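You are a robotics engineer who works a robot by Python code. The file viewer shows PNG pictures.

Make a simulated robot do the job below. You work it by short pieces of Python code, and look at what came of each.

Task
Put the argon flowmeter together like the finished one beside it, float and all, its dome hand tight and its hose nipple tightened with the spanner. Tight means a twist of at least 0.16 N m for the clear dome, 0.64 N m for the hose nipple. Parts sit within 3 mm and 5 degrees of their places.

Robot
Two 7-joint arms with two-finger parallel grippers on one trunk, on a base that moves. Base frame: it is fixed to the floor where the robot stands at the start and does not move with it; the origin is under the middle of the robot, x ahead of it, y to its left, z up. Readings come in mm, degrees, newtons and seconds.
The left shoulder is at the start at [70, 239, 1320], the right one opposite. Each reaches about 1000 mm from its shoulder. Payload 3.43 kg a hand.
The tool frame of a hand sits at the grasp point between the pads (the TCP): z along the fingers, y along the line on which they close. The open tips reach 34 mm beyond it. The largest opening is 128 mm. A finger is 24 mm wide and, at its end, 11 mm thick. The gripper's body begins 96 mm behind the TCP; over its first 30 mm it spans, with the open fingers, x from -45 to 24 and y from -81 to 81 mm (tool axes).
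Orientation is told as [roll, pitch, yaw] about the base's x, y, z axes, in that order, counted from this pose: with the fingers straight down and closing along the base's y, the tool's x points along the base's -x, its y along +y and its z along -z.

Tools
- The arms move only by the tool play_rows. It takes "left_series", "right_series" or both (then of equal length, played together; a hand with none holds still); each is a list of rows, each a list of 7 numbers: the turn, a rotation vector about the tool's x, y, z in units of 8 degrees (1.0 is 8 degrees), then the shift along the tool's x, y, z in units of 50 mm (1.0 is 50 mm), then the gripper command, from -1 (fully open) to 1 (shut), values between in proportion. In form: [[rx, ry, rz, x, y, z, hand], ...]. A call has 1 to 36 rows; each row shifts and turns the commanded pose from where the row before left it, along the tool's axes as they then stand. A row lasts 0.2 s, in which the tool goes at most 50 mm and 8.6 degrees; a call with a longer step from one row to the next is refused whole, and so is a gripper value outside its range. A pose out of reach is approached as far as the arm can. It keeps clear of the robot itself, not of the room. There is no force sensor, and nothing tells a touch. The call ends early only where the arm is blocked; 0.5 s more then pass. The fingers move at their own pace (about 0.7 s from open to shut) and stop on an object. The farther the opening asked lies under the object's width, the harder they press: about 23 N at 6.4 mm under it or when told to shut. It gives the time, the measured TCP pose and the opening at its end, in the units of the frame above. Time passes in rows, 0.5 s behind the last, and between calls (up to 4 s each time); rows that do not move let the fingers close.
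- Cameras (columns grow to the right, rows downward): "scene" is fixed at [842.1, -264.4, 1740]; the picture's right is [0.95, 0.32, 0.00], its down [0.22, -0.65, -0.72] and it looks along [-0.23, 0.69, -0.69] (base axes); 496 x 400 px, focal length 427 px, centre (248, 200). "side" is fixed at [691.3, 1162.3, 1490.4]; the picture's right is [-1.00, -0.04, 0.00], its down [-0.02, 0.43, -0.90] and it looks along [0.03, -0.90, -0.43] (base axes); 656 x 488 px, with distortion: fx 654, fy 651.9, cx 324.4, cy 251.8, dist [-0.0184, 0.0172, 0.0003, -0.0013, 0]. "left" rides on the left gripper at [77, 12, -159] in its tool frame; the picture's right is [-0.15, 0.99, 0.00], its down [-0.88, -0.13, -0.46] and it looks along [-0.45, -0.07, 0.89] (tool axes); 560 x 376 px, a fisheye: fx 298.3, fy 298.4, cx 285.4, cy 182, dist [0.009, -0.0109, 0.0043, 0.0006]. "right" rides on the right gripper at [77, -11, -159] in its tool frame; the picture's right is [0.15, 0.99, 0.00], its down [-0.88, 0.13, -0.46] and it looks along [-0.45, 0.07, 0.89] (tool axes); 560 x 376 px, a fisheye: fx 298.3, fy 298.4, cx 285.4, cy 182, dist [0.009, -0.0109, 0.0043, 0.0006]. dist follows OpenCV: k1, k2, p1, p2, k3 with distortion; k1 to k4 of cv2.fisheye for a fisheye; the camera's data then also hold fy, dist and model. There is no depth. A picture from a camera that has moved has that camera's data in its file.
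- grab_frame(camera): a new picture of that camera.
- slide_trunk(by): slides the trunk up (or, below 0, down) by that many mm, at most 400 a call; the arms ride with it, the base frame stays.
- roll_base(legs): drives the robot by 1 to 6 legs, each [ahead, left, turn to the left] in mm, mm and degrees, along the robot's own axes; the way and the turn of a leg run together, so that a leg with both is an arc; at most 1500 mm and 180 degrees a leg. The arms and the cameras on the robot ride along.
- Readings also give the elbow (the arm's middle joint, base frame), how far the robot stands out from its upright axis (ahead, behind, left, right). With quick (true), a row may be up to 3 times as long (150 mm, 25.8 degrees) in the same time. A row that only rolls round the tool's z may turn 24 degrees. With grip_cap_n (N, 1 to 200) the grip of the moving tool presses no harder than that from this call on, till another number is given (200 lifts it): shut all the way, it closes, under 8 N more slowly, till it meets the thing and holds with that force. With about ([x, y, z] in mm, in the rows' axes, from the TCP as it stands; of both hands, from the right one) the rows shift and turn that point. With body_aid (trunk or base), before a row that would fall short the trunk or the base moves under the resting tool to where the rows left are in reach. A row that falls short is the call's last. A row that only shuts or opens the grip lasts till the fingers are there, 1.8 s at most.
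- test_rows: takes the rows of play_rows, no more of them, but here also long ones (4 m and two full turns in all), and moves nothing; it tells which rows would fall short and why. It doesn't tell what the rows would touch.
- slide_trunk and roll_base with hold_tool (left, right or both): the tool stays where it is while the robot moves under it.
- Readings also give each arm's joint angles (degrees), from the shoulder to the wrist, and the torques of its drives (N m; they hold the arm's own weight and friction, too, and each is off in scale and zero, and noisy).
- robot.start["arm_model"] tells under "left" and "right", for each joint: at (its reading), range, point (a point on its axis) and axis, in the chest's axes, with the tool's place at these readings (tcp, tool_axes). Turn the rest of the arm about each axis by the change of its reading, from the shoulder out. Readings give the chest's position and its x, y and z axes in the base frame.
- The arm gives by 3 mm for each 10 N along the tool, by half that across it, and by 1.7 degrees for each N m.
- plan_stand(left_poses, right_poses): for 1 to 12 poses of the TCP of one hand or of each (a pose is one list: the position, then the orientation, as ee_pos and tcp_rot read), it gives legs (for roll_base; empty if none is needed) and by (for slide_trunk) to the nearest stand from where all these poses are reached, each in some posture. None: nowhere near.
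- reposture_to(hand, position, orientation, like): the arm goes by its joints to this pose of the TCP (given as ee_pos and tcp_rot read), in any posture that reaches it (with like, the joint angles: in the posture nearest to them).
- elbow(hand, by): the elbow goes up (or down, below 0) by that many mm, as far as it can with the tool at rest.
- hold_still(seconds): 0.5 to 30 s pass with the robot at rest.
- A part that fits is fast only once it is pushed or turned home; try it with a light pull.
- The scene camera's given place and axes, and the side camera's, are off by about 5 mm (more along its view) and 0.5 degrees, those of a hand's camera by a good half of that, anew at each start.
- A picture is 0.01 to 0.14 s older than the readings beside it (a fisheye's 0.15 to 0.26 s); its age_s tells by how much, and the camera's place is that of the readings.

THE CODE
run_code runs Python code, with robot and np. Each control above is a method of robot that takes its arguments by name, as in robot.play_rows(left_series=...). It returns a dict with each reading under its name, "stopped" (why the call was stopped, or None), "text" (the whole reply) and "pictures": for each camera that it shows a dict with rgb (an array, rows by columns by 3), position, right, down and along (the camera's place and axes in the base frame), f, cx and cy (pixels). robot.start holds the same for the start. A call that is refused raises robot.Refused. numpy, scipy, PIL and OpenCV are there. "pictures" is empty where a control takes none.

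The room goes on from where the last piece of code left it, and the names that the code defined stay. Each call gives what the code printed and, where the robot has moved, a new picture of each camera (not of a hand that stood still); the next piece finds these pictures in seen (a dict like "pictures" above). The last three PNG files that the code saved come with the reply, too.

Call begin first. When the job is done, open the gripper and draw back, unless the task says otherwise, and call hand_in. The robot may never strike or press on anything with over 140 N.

Request:
begin()

```text
The code runs in /workdir/runs/start0.
time_s: 0.0
left_ee_pos: [485.2, 528.9, 1287.0]
left_tcp_rot: [0.0, 0.0, 0.0]
left_grip_width: 128.3
left_joint angles: [-15.0, 117.3, 22.2, 101.2, 116.6, -89.7, 20.0]
left_joint torques: [12.9, 24.53, 9.24, -1.88, -0.23, -0.11, 0.05]
left_elbow: [154.1, 613.6, 1512.6]
right_ee_pos: [439.9, 32.3, 1285.1]
right_tcp_rot: [-0.1, 0.0, 0.0]
right_grip_width: 127.9
right_joint angles: [95.6, 8.0, -62.5, 110.2, -74.0, 114.2, -73.0]
right_joint torques: [25.06, 0.01, 9.39, -1.58, 0.07, -0.26, -0.32]
right_elbow: [494.4, -272.2, 1376.8]
trunk travel left (down, up): [-800.0, 140.0]
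robot x, y, heading: [2.7, 0.5, -0.1]
stands out: [570.0, 299.0, 700.0, 345.0]
chest position: [4.0, 1.9, 1319.7]
chest axes: [[1.0, 0.0, -0.0035], [0.0, 1.0, -0.002], [0.0035, 0.002, 1.0]]
at 0 s; pictures: scene, right, left, side
```

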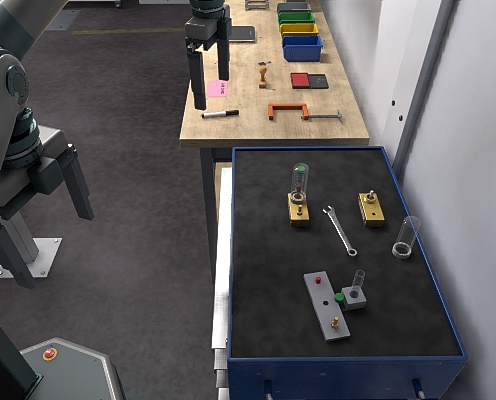

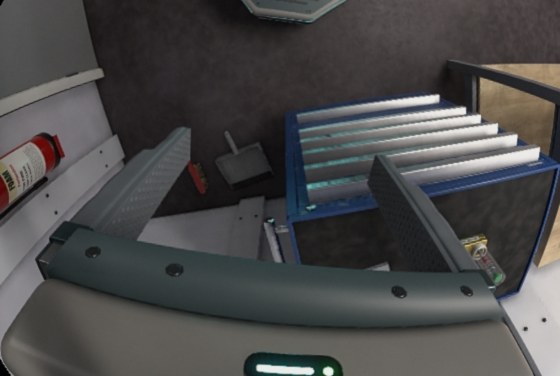

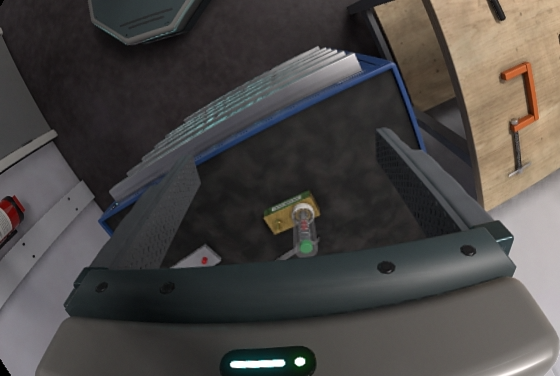

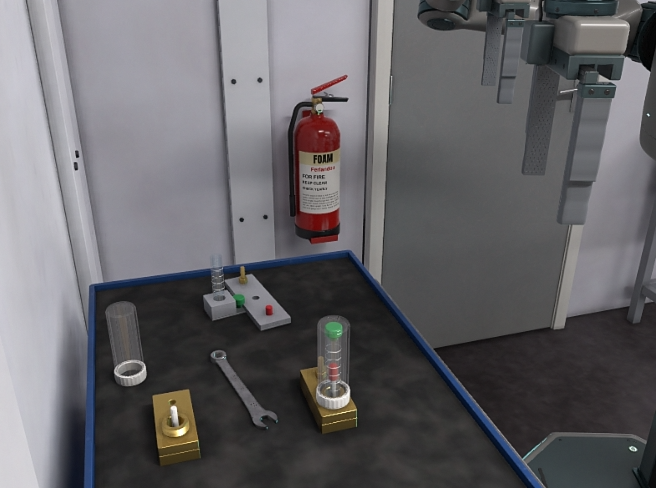

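```python
import numpy as np, cv2, os, json
from PIL import Image
s=robot.start
print(s.keys())
for k,p in s['pictures'].items():
    print(k,{a:(b if a!='rgb' else b.shape) for a,b in p.items()})
print(s['arm_model'])
def crop(p,box,sc,name):
    im=Image.fromarray(p['rgb']).crop(box)
    im=im.resize((int(im.width*sc),int(im.height*sc)),Image.BICUBIC); im.save(name)
crop(s['pictures']['scene'],(270,150,440,350),6,'a.png')
crop(s['pictures']['side'],(90,240,380,480),4.5,'b.png')
print(os.getcwd(),os.listdir('.'))
```

```text
dict_keys(['stopped', 'text', 'time_s', 'left_ee_pos', 'left_tcp_rot', 'left_grip_width', 'left_joint angles', 'left_joint torques', 'left_elbow', 'right_ee_pos', 'right_tcp_rot', 'right_grip_width', 'right_joint angles', 'right_joint torques', 'right_elbow', 'trunk travel left (down, up)', 'robot x, y, heading', 'stands out', 'chest position', 'chest axes', 'pictures', 'arm_model'])
scene {'position': array([ 842.1, -264.4, 1740. ]), 'right': array([0.9465, 0.3228, 0.    ]), 'down': array([ 0.2227, -0.653 , -0.7239]), 'along': array([-0.2337,  0.6852, -0.6899]), 'f': 427.3, 'cx': 248.0, 'cy': 200.0, 'age_s': 0.037, 'rgb': (400, 496, 3)}
right {'position': array([ 365.1,   22.3, 1443.6]), 'right': array([-0.1448,  0.9894, -0.0014]), 'down': array([0.8813, 0.1297, 0.4545]), 'along': array([ 0.4498,  0.0646, -0.8907]), 'f': 298.3, 'cx': 285.4, 'cy': 182.0, 'fy': 298.4, 'dist': array([ 0.009 , -0.0109,  0.0043,  0.0006]), 'model': 'fisheye', 'age_s': 0.244, 'rgb': (376, 560, 3)}
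left {'position': array([ 407.5,  541.8, 1446.1]), 'right': array([ 0.1453,  0.9894, -0.0015]), 'down': array([ 0.8809, -0.1288,  0.4554]), 'along': array([ 0.4503, -0.0675, -0.8902]), 'f': 298.3, 'cx': 285.4, 'cy': 182.0, 'fy': 298.4, 'dist': array([ 0.009 , -0.0109,  0.0043,  0.0006]), 'model': 'fisheye', 'age_s': 0.239, 'rgb': (376, 560, 3)}
side {'position': array([ 691.3, 1162.3, 1490.4]), 'right': array([-0.9993, -0.0385,  0.    ]), 'down': array([-0.0167,  0.4322, -0.9016]), 'along': array([ 0.0347, -0.9009, -0.4326]), 'f': 654.0, 'cx': 324.4, 'cy': 251.8, 'fy': 651.9, 'dist': array([-0.0184,  0.0172,  0.0003, -0.0013,  0.    ]), 'model': 'radial', 'age_s': 0.02, 'rgb': (488, 656, 3)}
{'left': {'at': [-15.04, 117.27, 22.18, 101.16, 116.64, -89.67, 20.04], 'range': [[-66.0, 170.0], [-23.0, 147.0], [-147.0, 147.0], [2.0, 144.0], [-164.0, 164.0], [-115.0, 115.0], [-172.0, 172.0]], 'point': [[65.4, 160.6, 0.9], [65.4, 236.8, 1.1], [80.5, 350.9, 58.2], [147.7, 611.5, 194.4], [258.9, 602.1, 209.1], [474.0, 523.9, 208.9], [474.4, 524.1, 153.9]], 'axis': [[0.0, -1.0, -0.002], [0.9666, 0.0005, -0.2562], [-0.1174, -0.888, -0.4447], [0.154, 0.4261, -0.8915], [-0.9398, 0.3416, 0.0009], [-0.3416, -0.9398, -0.0053], [-0.0063, -0.0033, 1.0]], 'slides': [False, False, False, False, False, False, False], 'tcp': [475.5, 524.7, -27.1], 'tool_axes': [[-1.0, -0.0011, -0.0063], [-0.0011, 1.0, 0.0033], [0.0063, 0.0033, -1.0]]}, 'right': {'at': [95.57, 7.99, -62.48, 110.19, -74.04, 114.18, -73.05], 'range': [[-66.0, 170.0], [-23.0, 147.0], [-147.0, 147.0], [2.0, 144.0], [-164.0, 164.0], [-115.0, 115.0], [-172.0, 172.0]], 'point': [[65.4, -165.9, 0.3], [65.4, -242.1, 0.1], [192.0, -260.0, 12.9], [490.0, -273.1, 58.1], [492.1, -173.6, 110.7], [430.7, 25.8, 204.7], [431.0, 26.0, 149.7]], 'axis':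 [[0.0, -1.0, -0.002], [0.1005, 0.002, -0.9949], [0.9853, -0.1393, 0.0993], [-0.1531, -0.4594, 0.8749], [-0.2685, 0.8714, 0.4106], [-0.9565, -0.2917, -0.0063], [0.0057, 0.0028, -1.0]], 'slides': [False, False, False, False, False, False, False], 'tcp': [432.0, 26.5, -31.3], 'tool_axes': [[-1.0, -0.0001, -0.0057], [-0.0002, 1.0, 0.0028], [0.0057, 0.0028, -1.0]]}}
/workdir/runs/start0 ['now.json', '.link', '.new', 'a.png', '.mark', '.shown', 'printed.txt', 'pics', 'b.png']
at 0 s; pictures: a.png, b.png
```

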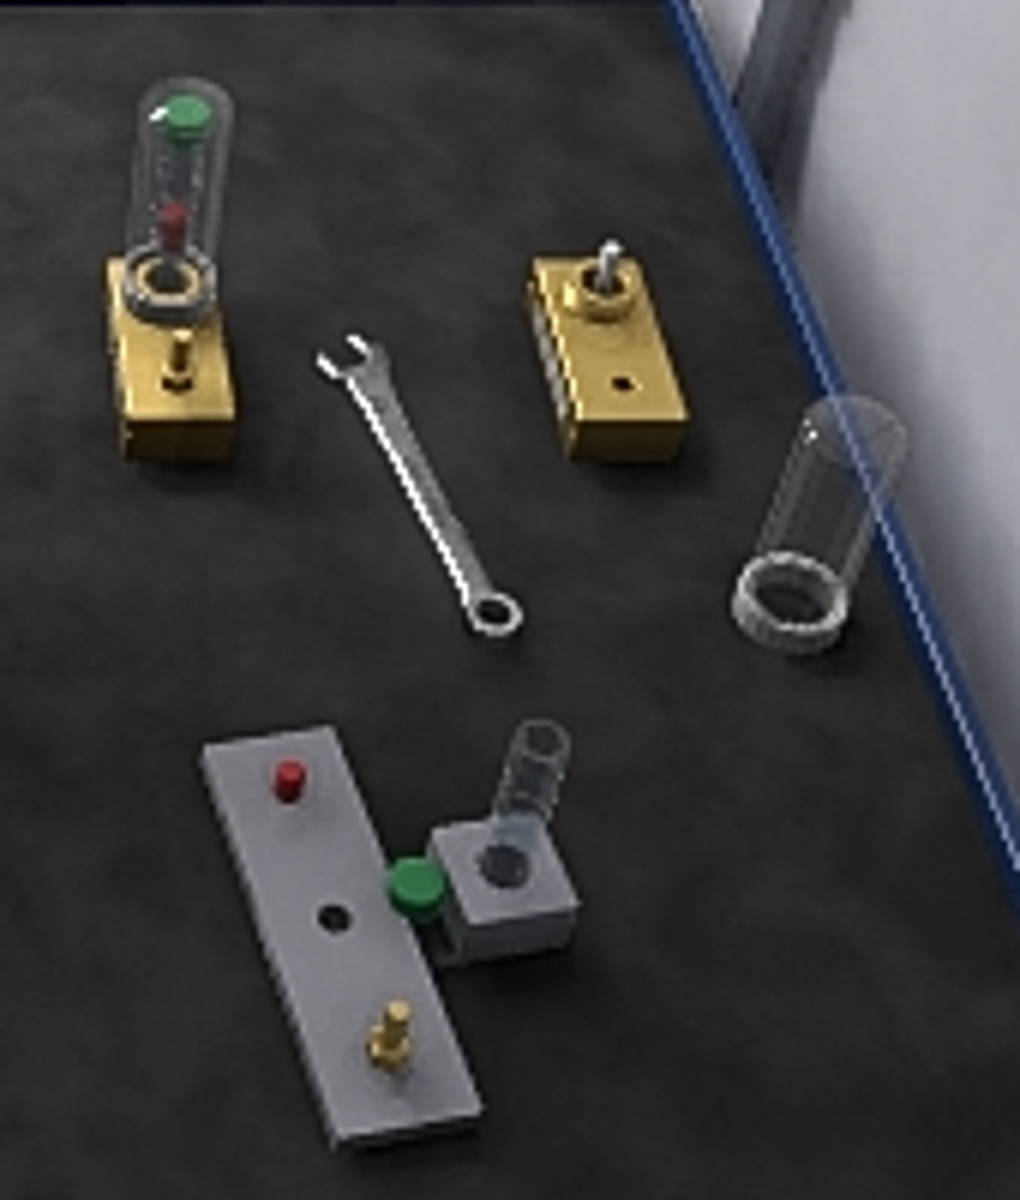

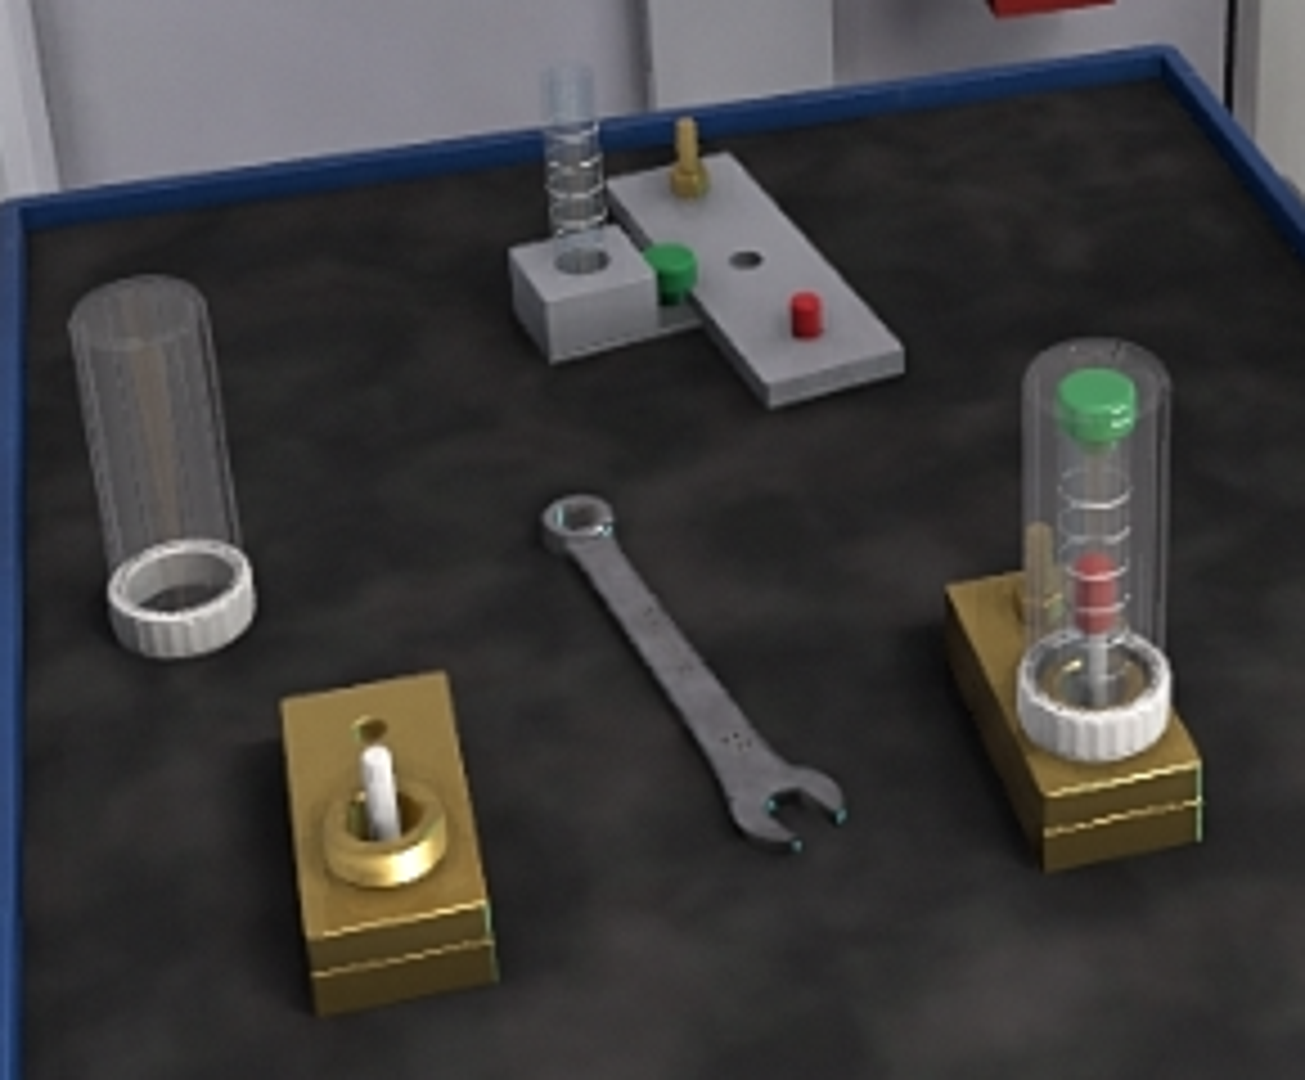

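```python
from scipy.spatial.transform import Rotation as Rot
from scipy.optimize import least_squares
np.set_printoptions(precision=2,suppress=True,linewidth=160)
def camR(p): 
    M=np.array([p['right'],p['down'],p['along']]).T
    u,_,vt=np.linalg.svd(M); return u@vt
def Kof(p): return np.array([[p['f'],0,p['cx']],[0,p.get('fy',p['f']),p['cy']],[0,0,1.]])
def proj(p,X):
    X=np.atleast_2d(np.array(X,float)); c=(X-p['position'])@camR(p)
    m=p.get('model')
    if m=='fisheye':
        r=np.hypot(c[:,0],c[:,1]); th=np.arctan2(r,c[:,2]); k=p['dist']
        td=th*(1+k[0]*th**2+k[1]*th**4+k[2]*th**6+k[3]*th**8)
        x=c[:,0]/np.maximum(r,1e-9)*td; y=c[:,1]/np.maximum(r,1e-9)*td
    else:
        x=c[:,0]/c[:,2]; y=c[:,1]/c[:,2]
        if m=='radial':
            k1,k2,p1,p2,k3=p['dist']; r2=x*x+y*y; f=1+k1*r2+k2*r2**2+k3*r2**3
            x,y=x*f+2*p1*x*y+p2*(r2+2*x*x), y*f+p1*(r2+2*y*y)+2*p2*x*y
    return np.stack([p['f']*x+p['cx'],p.get('fy',p['f'])*y+p['cy']],1)
def ray(p,uv):
    x=(uv[0]-p['cx'])/p['f']; y=(uv[1]-p['cy'])/p.get('fy',p['f']); m=p.get('model')
    if m=='fisheye':
        td=np.hypot(x,y); th=td; k=p['dist']
        for i in range(20): th=td/(1+k[0]*th**2+k[1]*th**4+k[2]*th**6+k[3]*th**8)
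        d=np.array([x/max(td,1e-9)*np.sin(th),y/max(td,1e-9)*np.sin(th),np.cos(th)])
    elif m=='radial':
        q=cv2.undistortPoints(np.array([[uv]],float),Kof(p),np.array(p['dist']))[0,0]; d=np.array([q[0],q[1],1])
    else: d=np.array([x,y,1])
    d=camR(p)@d; return d/np.linalg.norm(d)
def onz(p,uv,z):
    d=ray(p,uv); return p['position']+d*(z-p['position'][2])/d[2]
def tri(obs):
    A=np.zeros((3,3));b=np.zeros(3)
    for p,uv in obs:
        d=ray(p,uv);M=np.eye(3)-np.outer(d,d);A+=M;b+=M@p['position']
    X=np.linalg.solve(A,b)
    return X,[np.round(proj(p,X)[0]-uv,1) for p,uv in obs]
SC=s['pictures']['scene'];SD=s['pictures']['side']
a=lambda x,y:(270+x/6-.5,150+y/6-.5); b=lambda x,y:(90+x/4.5-.5,240+y/4.5-.5)
pts={'floattop':((290,770),(806,299)),'greentop':((417,878),(670,258)),'nipptop':((398,1009),(686,121)),'hole':((334,917),(746,260)),'tubetop':((543,738),(567,72)),
'tubehole':((505,866),(581,261)),'ring':((495,610),(578,514)),'pin':((612,247),(376,752)),'port':((623,383),(370,728)),'fin green':((186,116),(1097,388)),'dometop':((856,432),(140,312)),'domering':((790,592),(181,578)),
'bodyc1':((688,417),(281,700)),'bodyc2':((570,423),(444,673)),'bodyc3':((533,260),(487,903)),'bodyc4':((643,257),(308,939)),'bodybot':((570,462),(445,730)),'plate1':((203,747),(903,348)),'plate2':((332,727),(767,382)),'plate4':((338,1138),(727,153)),'jaw1':((322,357),(842,812)),'jaw2':((352,340),(797,843))}
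for k,(u,v) in pts.items(): print(k,*tri([(SC,a(*u)),(SD,b(*v))]))
print('corner',tri([(SC,(228,359)),(SD,(349,252))]),tri([(SC,(467,356)),(SD,(91,286))]))
for uv in [(232,148),(383,147)]: print(onz(SC,uv,1000))
```

```text
floattop [808.05 304.32 985.2 ] [array([0.6, 0.1]), array([ 0.8, -0. ])]
greentop [859.09 275.11 983.4 ] [array([0.6, 0.1]), array([0.8, 0. ])]
nipptop [ 862.04  209.34 1003.6 ] [array([0.8, 0.1]), array([1. , 0.1])]
hole [835.13 257.38 973.09] [array([0.7, 0.1]), array([0.9, 0. ])]
tubetop [ 887.12  286.79 1060.69] [array([0.7, 0. ]), array([1. , 0.1])]
tubehole [887.35 286.63 988.04] [array([0.8, 0.1]), array([1.1, 0.1])]
ring [866.31 414.24 971.56] [array([0.5, 0. ]), array([0.8, 0.1])]
pin [ 881.17  585.69 1017.66] [array([ 0.7, -0. ]), array([1.4, 0.2])]
port [897.5  538.69 987.17] [array([ 0.7, -0. ]), array([1.4, 0.2])]
fin green [ 705.72  523.88 1089.85] [array([-0., -0.]), array([-0.,  0.])]
dometop [ 975.04  457.02 1066.03] [array([ 1. , -0.1]), array([1.6, 0.4])]
domering [974.29 457.68 975.25] [array([ 1.2, -0.1]), array([2. , 0.4])]
bodyc1 [924.77 527.7  987.02] [array([ 0.7, -0. ]), array([1.3, 0.2])]
bodyc2 [881.93 511.57 984.89] [array([ 1.5, -0. ]), array([2.9, 0.3])]
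bodyc3 [851.83 603.41 985.99] [array([0.8, 0. ]), array([1.8, 0.1])]
bodyc4 [894.55 618.79 987.05] [array([-0.1,  0. ]), array([-0.2, -0. ])]
bodybot [884.94 510.13 964.07] [array([1.1, 0. ]), array([2.1, 0.2])]
plate1 [774.85 313.71 972.37] [array([0.5, 0.1]), array([ 0.7, -0. ])]
plate2 [817.82 337.71 972.78] [array([0.5, 0.1]), array([0.7, 0. ])]
plate4 [853.06 175.98 973.21] [array([0.9, 0.1]), array([1., 0.])]
jaw1 [773.26 538.37 962.64] [array([0., 0.]), array([ 0., -0.])]
jaw2 [783.64 552.1  963.39] [array([0.1, 0. ]), array([ 0.2, -0. ])]
corner (array([686.73,  78.18, 970.53]), [array([0.6, 0.2]), array([ 0.6, -0.1])]) (array([1111.54,  229.11,  971.87]), [array([ 0.9, -0.1]), array([0.9, 0.3])])
[ 477.86  660.95 1000.  ]
[ 888.62  806.1  1000.  ]
at 0 s; pictures: none, as the robot has not moved
```

```python
c1=np.array([686.7,78.2]);c2=np.array([1111.5,229.1]); nn=(c2-c1)/np.linalg.norm(c2-c1); tt=np.array([-nn[1],nn[0]])
print(np.degrees(np.arctan2(nn[1],nn[0])))
def NT(X): return np.array([X[0]*nn[0]+X[1]*nn[1],X[0]*tt[0]+X[1]*tt[1],X[2]])
for uv in [(232,148),(383,147),(228,359),(467,356)]: print(NT(onz(SC,uv,971)))
for k,p in s['pictures'].items():
    im=Image.fromarray(p['rgb']); im.resize((im.width*2,im.height*2),Image.BICUBIC).save(k+'.png') if k!='side' else None
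```

```text
19.556360540372367
[670.22 501.81 971.  ]
[1122.95  501.07  971.  ]
[ 672.23 -156.05  971.  ]
[1122.84 -155.85  971.  ]
at 0 s; pictures: scene.png, right.png, left.png
```

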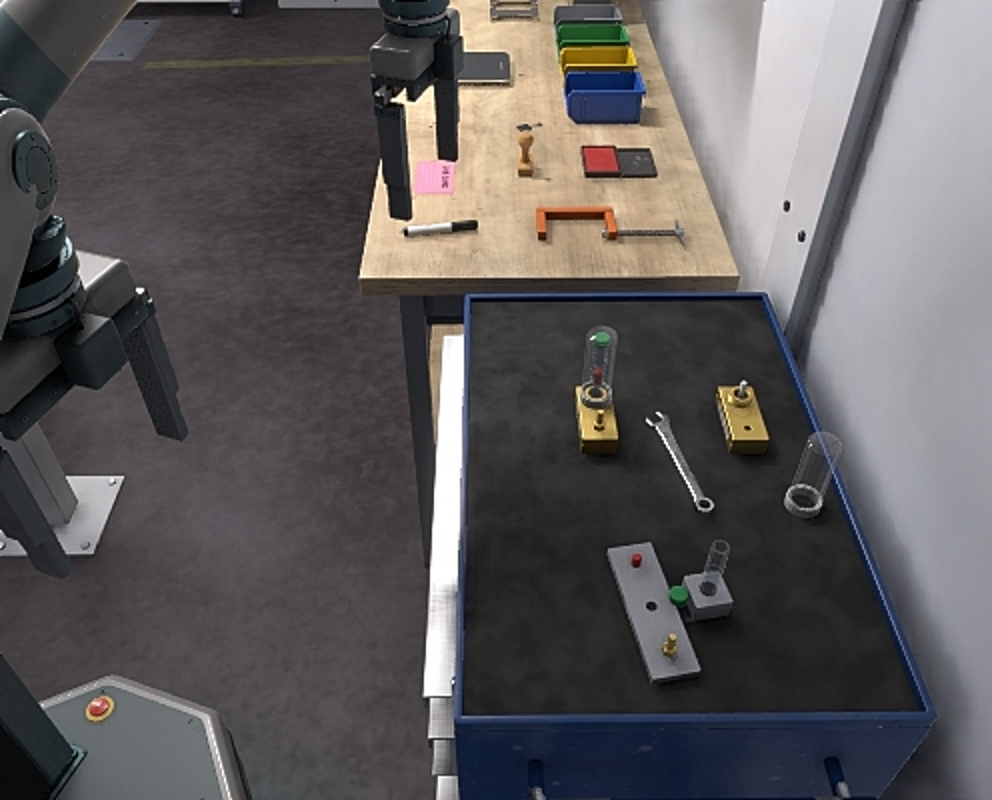

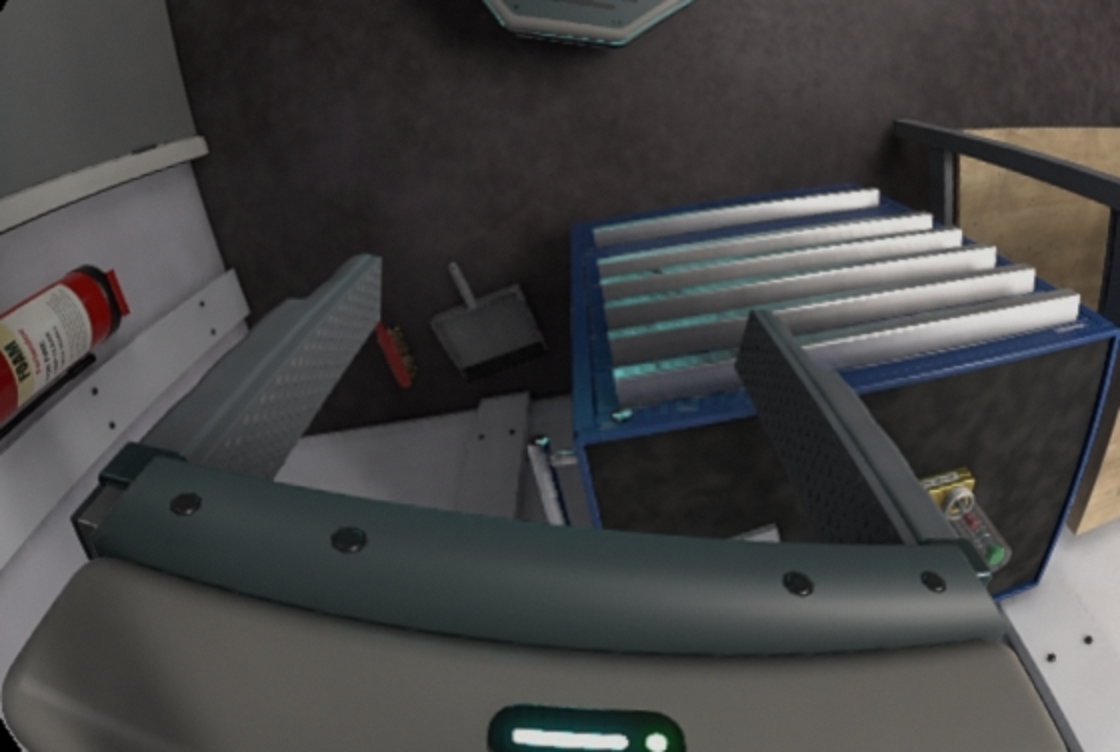

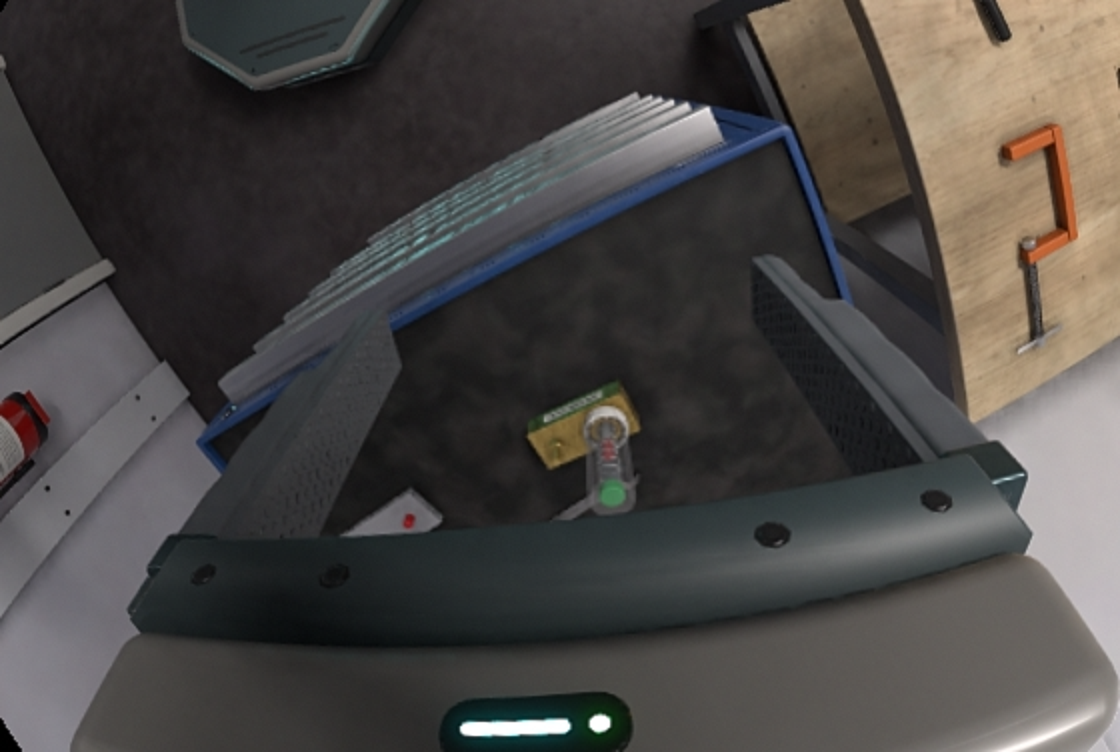

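```python
PL=s['pictures']['left'];PR=s['pictures']['right']
h=lambda x,y:(x/2-.25,y/2-.25)
print('base FL',tri([(PR,h(622,43)),(PL,h(350,66)),(SC,h(217,712))]))
print('base FR',tri([(PR,h(515,30)),(PL,h(255,87))]))
print('leg',NT(onz(PR,h(897,122),0)),NT(onz(PL,h(697,18),0)))
X,e=tri([(SC,h(738,277)),(PL,h(970,420))]);print('bench back corner',NT(X),e)
print('bench front',NT(onz(SC,h(360,278),X[2])))
X,e=tri([(SC,h(443,337)),(PL,h(708,106)),(PR,h(1078,295))]);print('handle',NT(X),e)
print('wall',NT(onz(PR,h(300,436),0)),NT(onz(PR,h(470,412),0)),NT(onz(PR,h(500,398),0)))
```

```text
base FL (array([283.78, 151.17, 499.11]), [array([20.9,  1.4]), array([-15.1,  -3.7]), array([ 7.2, 13.2])])
base FR (array([273.52, -97.74, 278.67]), [array([ 0.2, -1. ]), array([0.1, 0.9])])
leg [547.15 715.76   0.  ] [554.24 708.85   0.  ]
bench back corner [1132.32  663.4   888.6 ] [array([ 0.2, -0.3]), array([-0.3, -0.3])]
bench front [488.13 666.99 888.6 ]
handle [637.08 469.19 921.53] [array([ 0. , -0.4]), array([0. , 0.9]), array([-0.2, -0.7])]
wall [ 1155.41 -1131.51    -0.  ] [1167.08 -561.2     0.  ] [1138.37 -463.98    0.  ]
at 0 s; pictures: none, as the robot has not moved
```

```python
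r=robot.roll_base(legs=[[0,0,19.6],[200,260,0]])
print(r['text'])
```

```text
time_s: 3.7
left_ee_pos: [384.6, 974.4, 1283.9]
left_tcp_rot: [-0.2, 0.3, 19.6]
left_grip_width: 128.3
left_joint angles: [-15.2, 117.3, 22.2, 101.0, 116.7, -89.7, 19.9]
left_joint torques: [14.21, 26.36, 9.43, -2.01, -0.02, -0.1, 0.03]
left_elbow: [43.5, 941.5, 1511.9]
right_ee_pos: [509.6, 489.6, 1282.9]
right_tcp_rot: [-0.2, 0.2, 19.5]
right_grip_width: 127.9
right_joint angles: [95.6, 7.9, -62.5, 110.0, -74.0, 114.2, -73.1]
right_joint torques: [25.67, 0.41, 9.21, -0.93, 0.15, -0.21, -0.21]
right_elbow: [661.2, 222.7, 1374.9]
trunk travel left (down, up): [-800.0, 140.0]
robot x, y, heading: [105.4, 311.0, 19.5]
stands out: [571.0, 299.0, 702.0, 342.0]
chest position: [108.9, 315.5, 1319.6]
chest axes: [[0.9427, 0.3335, -0.0043], [-0.3335, 0.9427, -0.0031], [0.003, 0.0044, 1.0]]
at 4 s; pictures: scene, right, left, side
```

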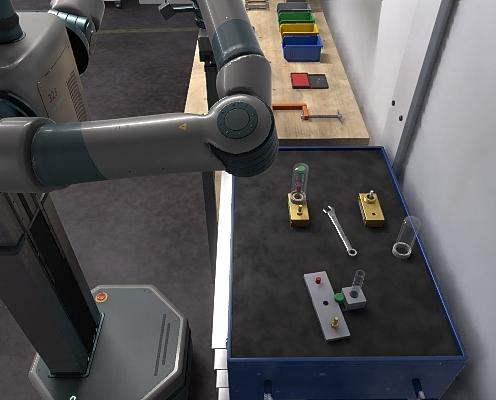

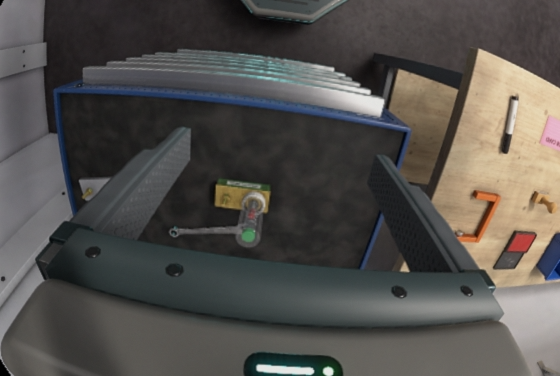

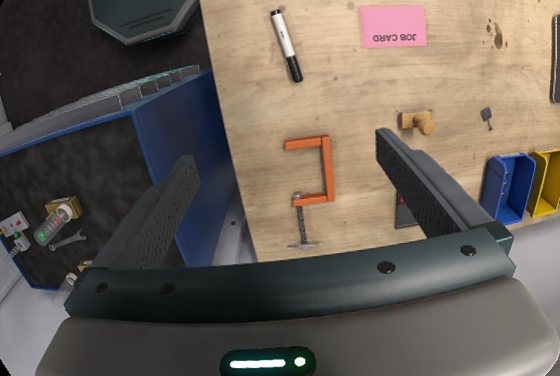

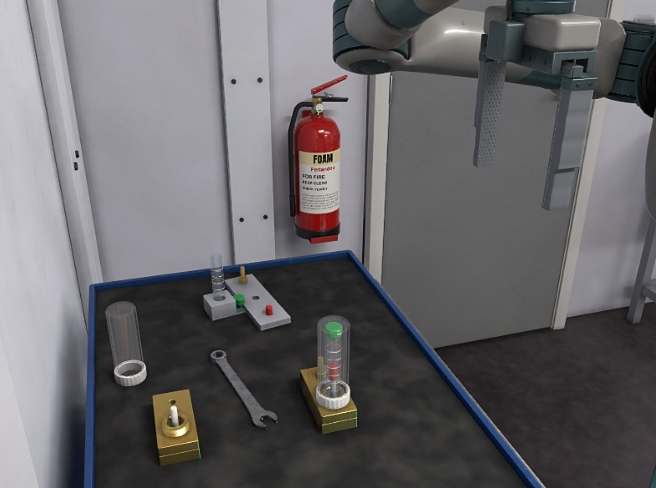

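```python
YAW=19.556
Rc=Rot.from_euler('z',YAW,degrees=True).as_matrix()
def W(q): return Rc@np.array(q,float)      # cabinet frame -> base
def NT(X): return Rc.T@np.array(X,float)
R0=np.diag([-1.,1,-1])
def rpy2R(e): return Rot.from_euler('xyz',e,degrees=True).as_matrix()@R0
def R2rpy(R): return Rot.from_matrix(R@R0).as_euler('xyz',degrees=True)
def ori(yaw=0,pitch=0,roll=0): return Rc@rpy2R([roll,pitch,yaw])
ST={}
GR={'left':-1.,'right':-1.}
def upd(r):
    global last
    last=r
    for k,v in r.items():
        if k not in('pictures','text'): ST[k]=v
    if r.get('stopped'): print('STOPPED',r['stopped'])
    return r
def pose(h): return np.array(ST[h+'_ee_pos'],float),rpy2R(ST[h+'_tcp_rot'])
def show(h='right'):
    p,R=pose(h); print(h,'t',ST['time_s'],'nt',NT(p),'rpy',R2rpy(Rc.T@R),'w',ST[h+'_grip_width'],'q',ST[h+'_joint angles'],'tau',ST[h+'_joint torques'])
def gw(w): return float(np.clip(1-2*w/128.,-1,1))
def mkrows(p,R,p1,R1,g,step=30,astep=7,n=None):
    rv=Rot.from_matrix(R.T@R1).as_rotvec(); ang=np.degrees(np.linalg.norm(rv))
    if n is None: n=max(1,int(np.ceil(np.linalg.norm(p1-p)/step-1e-6)),int(np.ceil(ang/astep-1e-6)))
    rows=[];Rk=R.copy();dR=Rot.from_rotvec(rv/n).as_matrix()
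    for i in range(n):
        rows.append([float(v) for v in np.r_[np.degrees(rv/n)/8,Rk.T@(p1-p)/n/50,g]]); Rk=Rk@dR
    return rows
def play(h,rows,**kw):
    for i in range(0,len(rows),36):
        r=upd(robot.play_rows(**{h+'_series':rows[i:i+36]},**kw))
        if r.get('stopped'): break
    GR[h]=rows[-1][6]
    return r
def test(h,q,R1):
    p,R=pose(h); rows=mkrows(p,R,W(q),R1,GR[h],step=45,astep=8)
    print(robot.test_rows(**{h+'_series':rows[:36]})['text'])
r=upd(robot.roll_base(legs=[[85,0,0]]))
print(r['robot x, y, heading']);show();show('left')
test('right',[850,-20,1150],ori(0))
test('right',[1026,258,1130],ori(0))
test('right',[1071,105,1060],ori(0))
```

```text
[183.5, 334.6, 19.5]
right t 5.9 nt [ 729.04  290.64 1283.9 ] rpy [-0.1   0.1  -0.06] w 127.9 q [95.5, 7.9, -62.5, 110.0, -74.1, 114.2, -73.2] tau [25.18, -0.2, 9.03, -1.46, -0.05, -0.14, -0.35]
left t 5.9 nt [ 773.04  787.04 1287.  ] rpy [-0.1   0.2   0.04] w 128.3 q [-15.2, 117.3, 22.2, 101.0, 116.7, -89.6, 19.9] tau [13.02, 25.52, 9.28, -1.82, -0.09, -0.02, -0.04]
every row is in reach
every row is in reach
every row is in reach
at 6 s; pictures: scene, right, left, side
```

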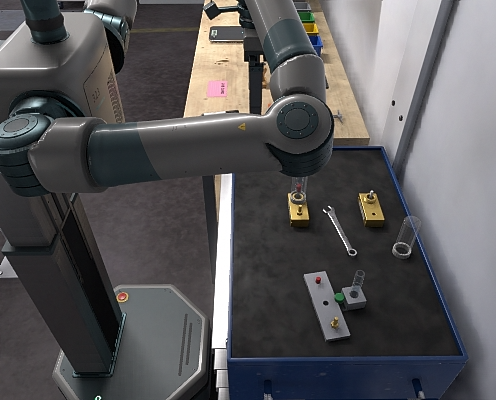

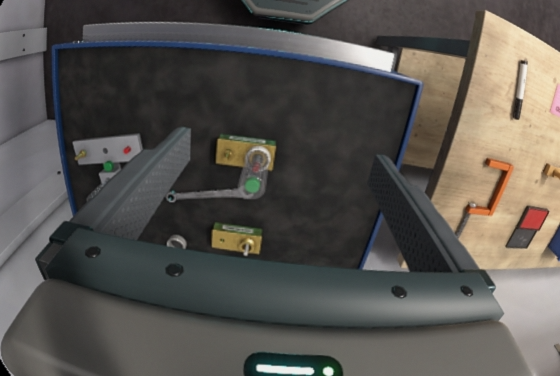

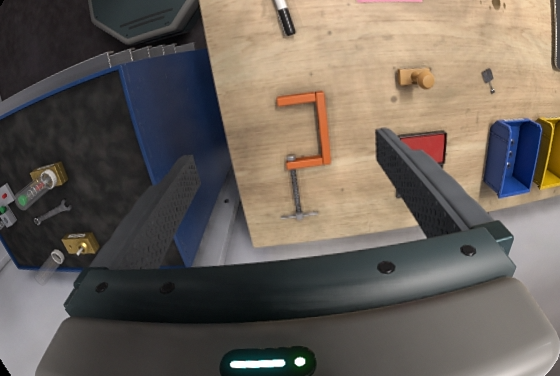

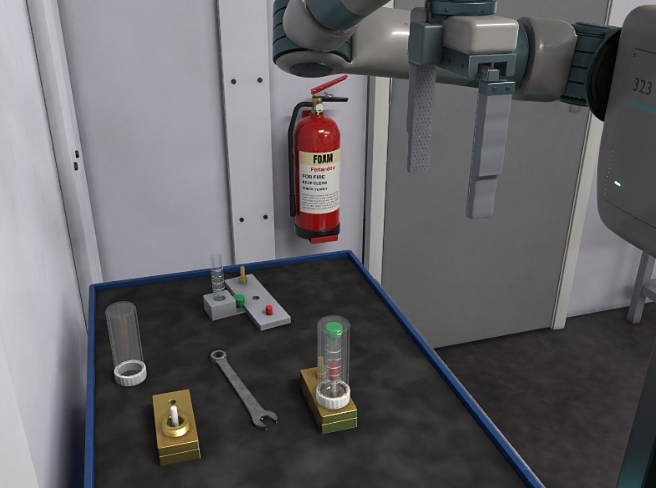

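```python
def go(h,q,R1=None,g=None,step=30,astep=7,n=None,hold=0,quiet=False,**kw):
    p,R=pose(h)
    if R1 is None: R1=R
    if g is None: g=GR[h]
    rows=mkrows(p,R,W(q),R1,g,step,astep,n)+[[0,0,0,0,0,0,g]]*hold
    r=play(h,rows,**kw)
    if not quiet: show(h)
    return r
PIC={}
def snap(cam,name=None,wait=0):
    if wait: upd(robot.hold_still(seconds=wait))
    p=robot.grab_frame(camera=cam)['pictures'][cam]
    p=dict(p)
    if cam in('left','right'): p['tcp']=pose(cam)
    if name: PIC[name]=p
    return p
def zoom(p,c,half,sc,name,marks=None,gamma=1.0,grid=False):
    if len(c)==3: c=proj(p,W(c))[0]
    if np.isscalar(half): half=(half,half)
    x0=int(round(c[0]-half[0]));y0=int(round(c[1]-half[1]))
    im=Image.fromarray(p['rgb']).crop((x0,y0,x0+2*half[0],y0+2*half[1])).resize((2*half[0]*sc,2*half[1]*sc),Image.BICUBIC)
    A=np.array(im)
    if gamma!=1: A=(255*(A/255.)**gamma).astype(np.uint8)
    A=np.ascontiguousarray(A)
    if marks is not None:
        for m in proj(p,[W(q) for q in marks]):
            cv2.circle(A,(int(round((m[0]-x0+.5)*sc-.5)),int(round((m[1]-y0+.5)*sc-.5))),1,(255,0,255),-1)
    if name: Image.fromarray(A).save(name); print(name,'origin',x0,y0,'scale',sc)
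    return A,(lambda x,y:(x0+(x+.5)/sc-.5,y0+(y+.5)/sc-.5))
go('right',[760,262,1180],ori(0,-25))
go('right',[800,262,1070],ori(0,-25),hold=1)
p=snap('right','fin1')
_,f1=zoom(p,[840,245,1030],(100,100),5,'a.png',gamma=.8)
```

```text
right t 7.9 nt [ 758.3  260.4 1181.3] rpy [  0.2  -25.     0.14] w 127.9 q [102.0, 15.0, -87.0, 130.5, -100.2, 97.5, -65.7] tau [24.77, -0.15, 9.33, -1.46, -0.36, 0.06, -0.24]
right t 9.5 nt [ 798.58  261.16 1069.8 ] rpy [  0.1  -24.9   -0.36] w 127.9 q [91.2, 15.7, -98.2, 125.3, -117.1, 91.8, -68.8] tau [24.55, -0.54, 9.32, 1.12, -0.56, -0.2, -0.37]
a.png origin 160 67 scale 5
at 9 s; pictures: scene, right, side, a.png
```

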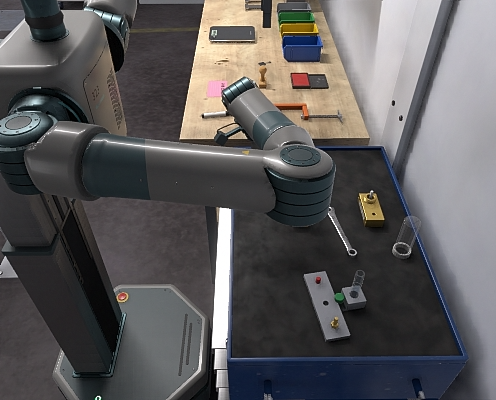

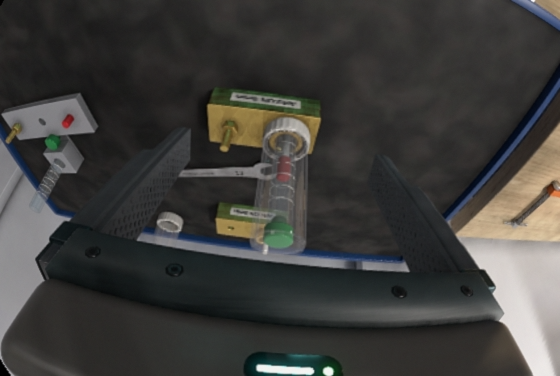

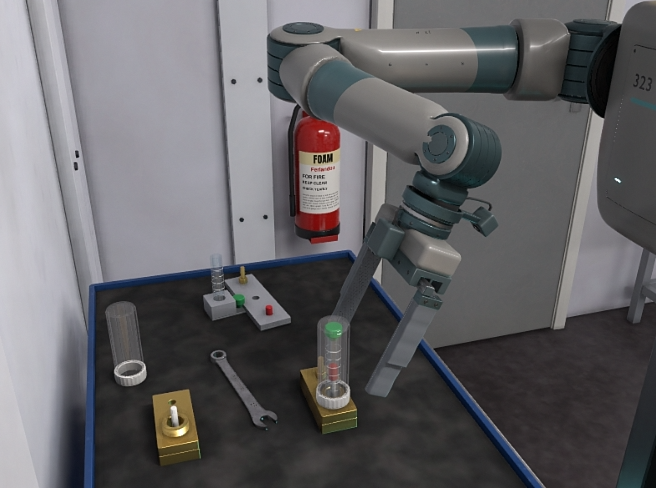

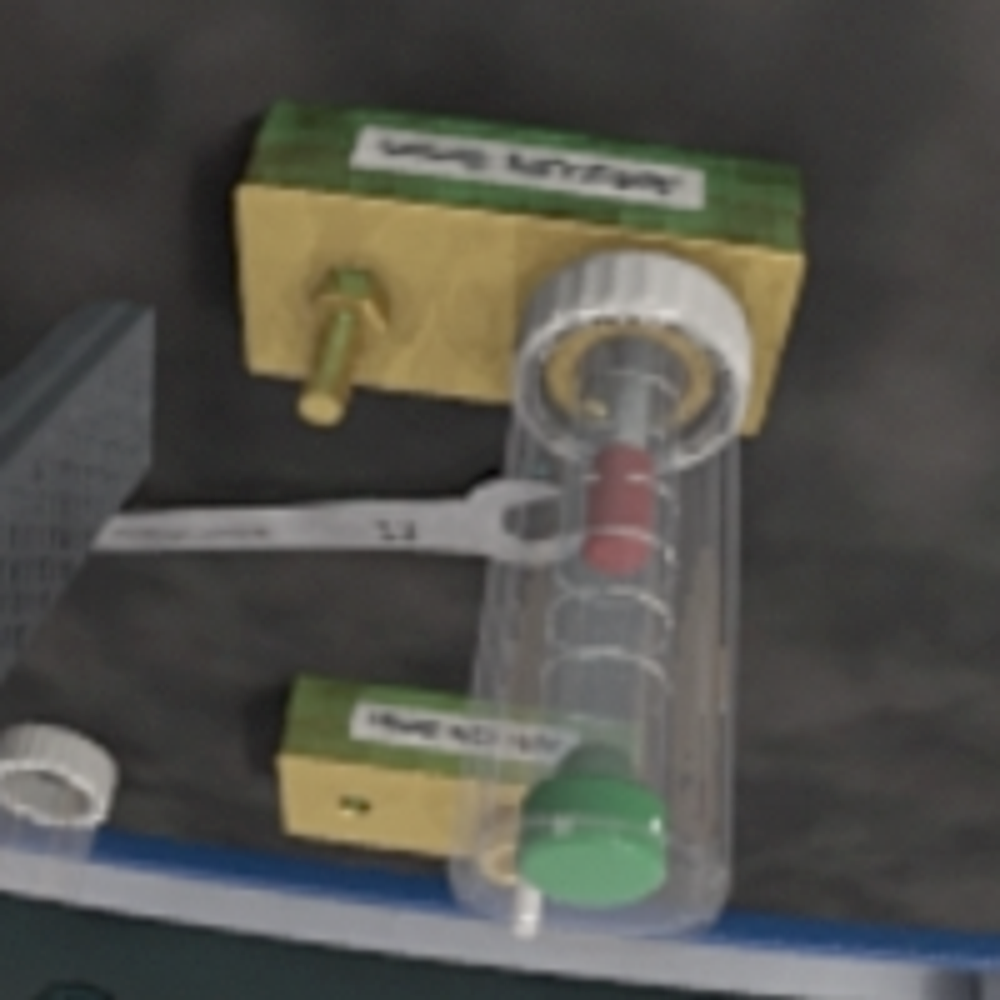

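```python
go('right',[750,262,1160],ori(0,-25),quiet=True)
go('right',[780,-30,1120],ori(0,-25),quiet=True)
go('right',[850,-35,1035],ori(0,-25),hold=1)
p=snap('right','tray1',wait=.5)
_,f1=zoom(p,[890,-35,1000],(120,90),5,'a.png',gamma=.8)
```

```text
right t 15.6 nt [ 849.57  -35.95 1037.  ] rpy [ -0.   -24.9   -0.16] w 127.9 q [85.6, 59.9, -96.8, 128.6, -122.6, 75.1, -105.9] tau [19.47, 0.74, 9.84, 1.87, -0.56, -0.45, -0.22]
a.png origin 159 81 scale 5
at 16 s; pictures: scene, right, side, a.png
```

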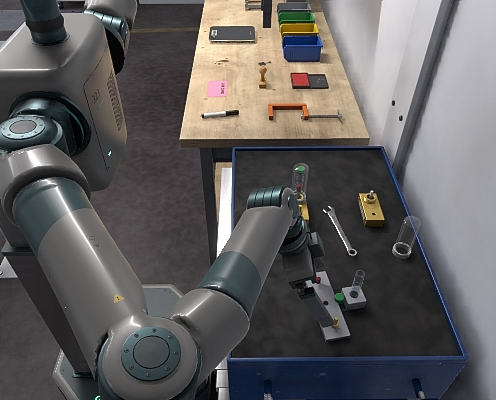

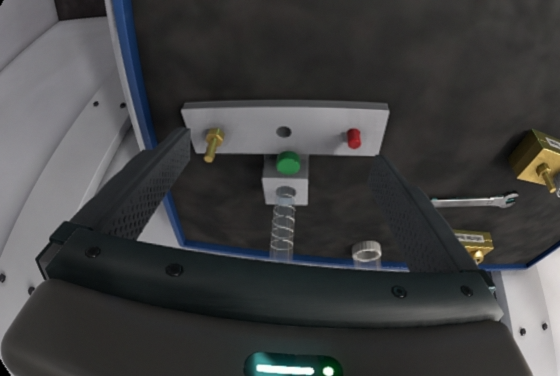

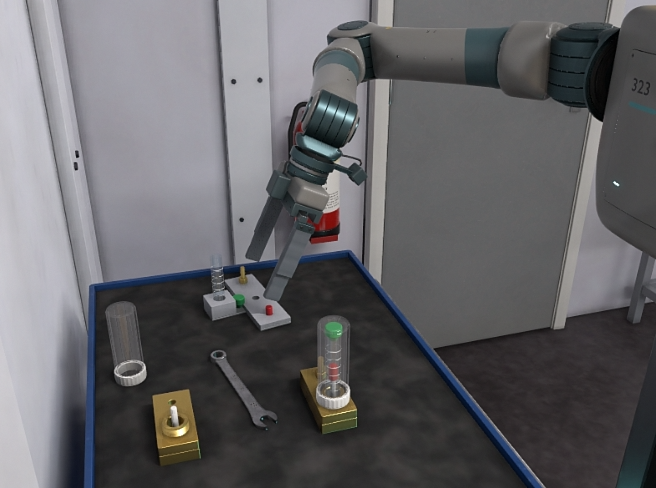

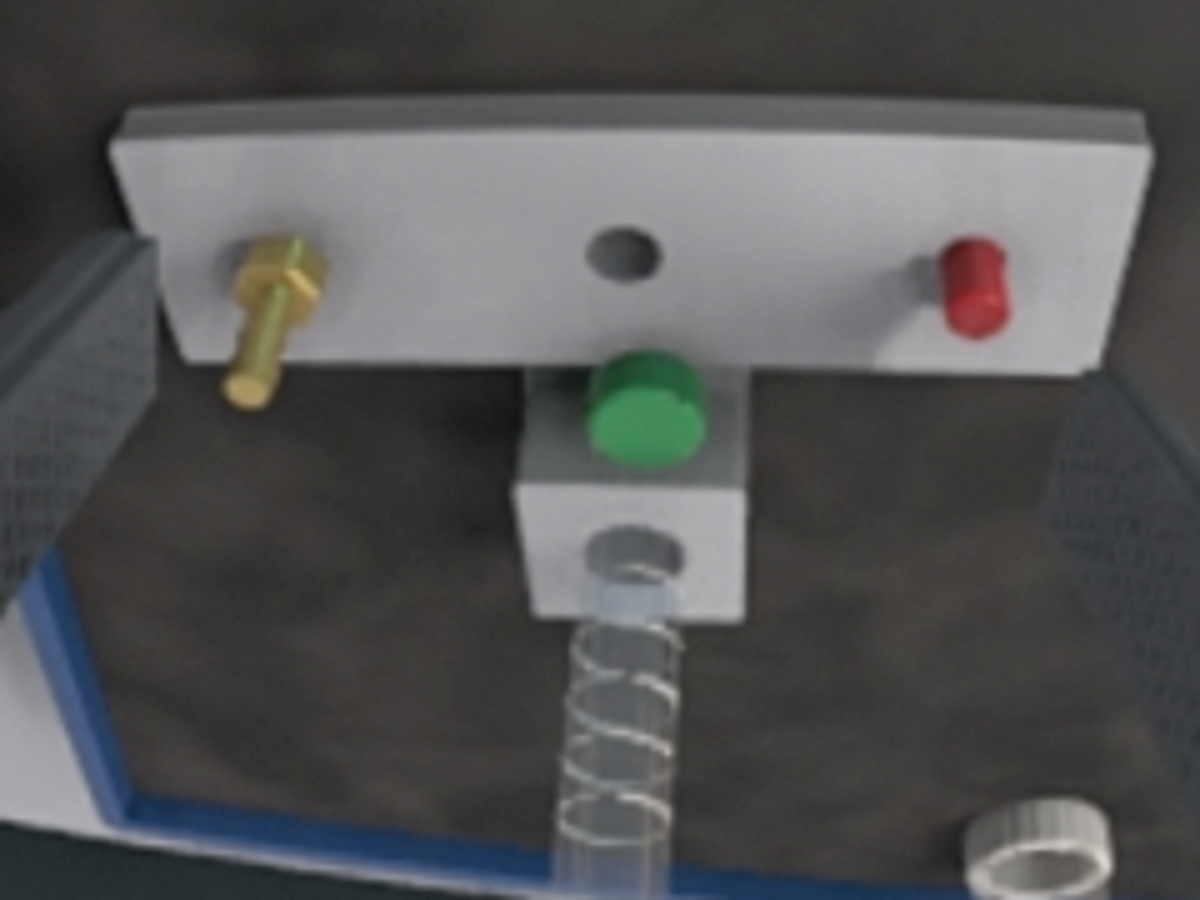

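```python
go('right',[830,-35,1120],ori(0,-15),quiet=True)
go('right',[915,-35,1108],ori(0,0),hold=1)
p=snap('right','tray2',wait=.5)
_,f2=zoom(p,[890,-35,985],(100,75),6,'a.png',gamma=.8)
go('right',[890,-60,1108],Rc@Rot.from_euler('z',55,degrees=True).as_matrix()@rpy2R([0,0,0]),hold=1)
p=snap('right','tray3',wait=.5)
_,f3=zoom(p,[890,-35,985],(100,90),6,'b.png',gamma=.8)
go('right',[890,-35,1108],ori(-90,-10),hold=1)
p=snap('right','tray4',wait=.5)
_,f4=zoom(p,[890,-35,985],(100,90),6,'c.png',gamma=.8)
```

```text
right t 18.7 nt [ 915.52  -36.13 1107.7 ] rpy [ 0.   -0.4  -0.06] w 127.9 q [95.9, 47.3, -94.3, 97.8, -86.4, 89.2, -129.7] tau [25.24, -2.44, 10.96, 0.09, -0.14, -0.28, -0.25]
a.png origin 189 19 scale 6
right t 21.1 nt [ 895.79  -55.23 1107.7 ] rpy [ 0.1   0.   42.44] w 127.9 q [87.1, 50.7, -81.5, 101.3, -90.6, 96.4, -172.0] tau [24.31, -0.44, 10.47, 0.76, -0.1, -0.1, -0.19]
b.png origin 202 41 scale 6
right t 26.0 nt [ 889.    -33.72 1110.  ] rpy [ -0.1  -10.3  -89.96] w 127.9 q [87.8, 45.0, -83.6, 103.8, -96.0, 103.7, -32.4] tau [26.25, -0.95, 9.91, 0.35, -0.19, 0.05, -0.2]
c.png origin 188 13 scale 6
at 27 s; pictures: scene, right, side, a.png, b.png, c.png
```

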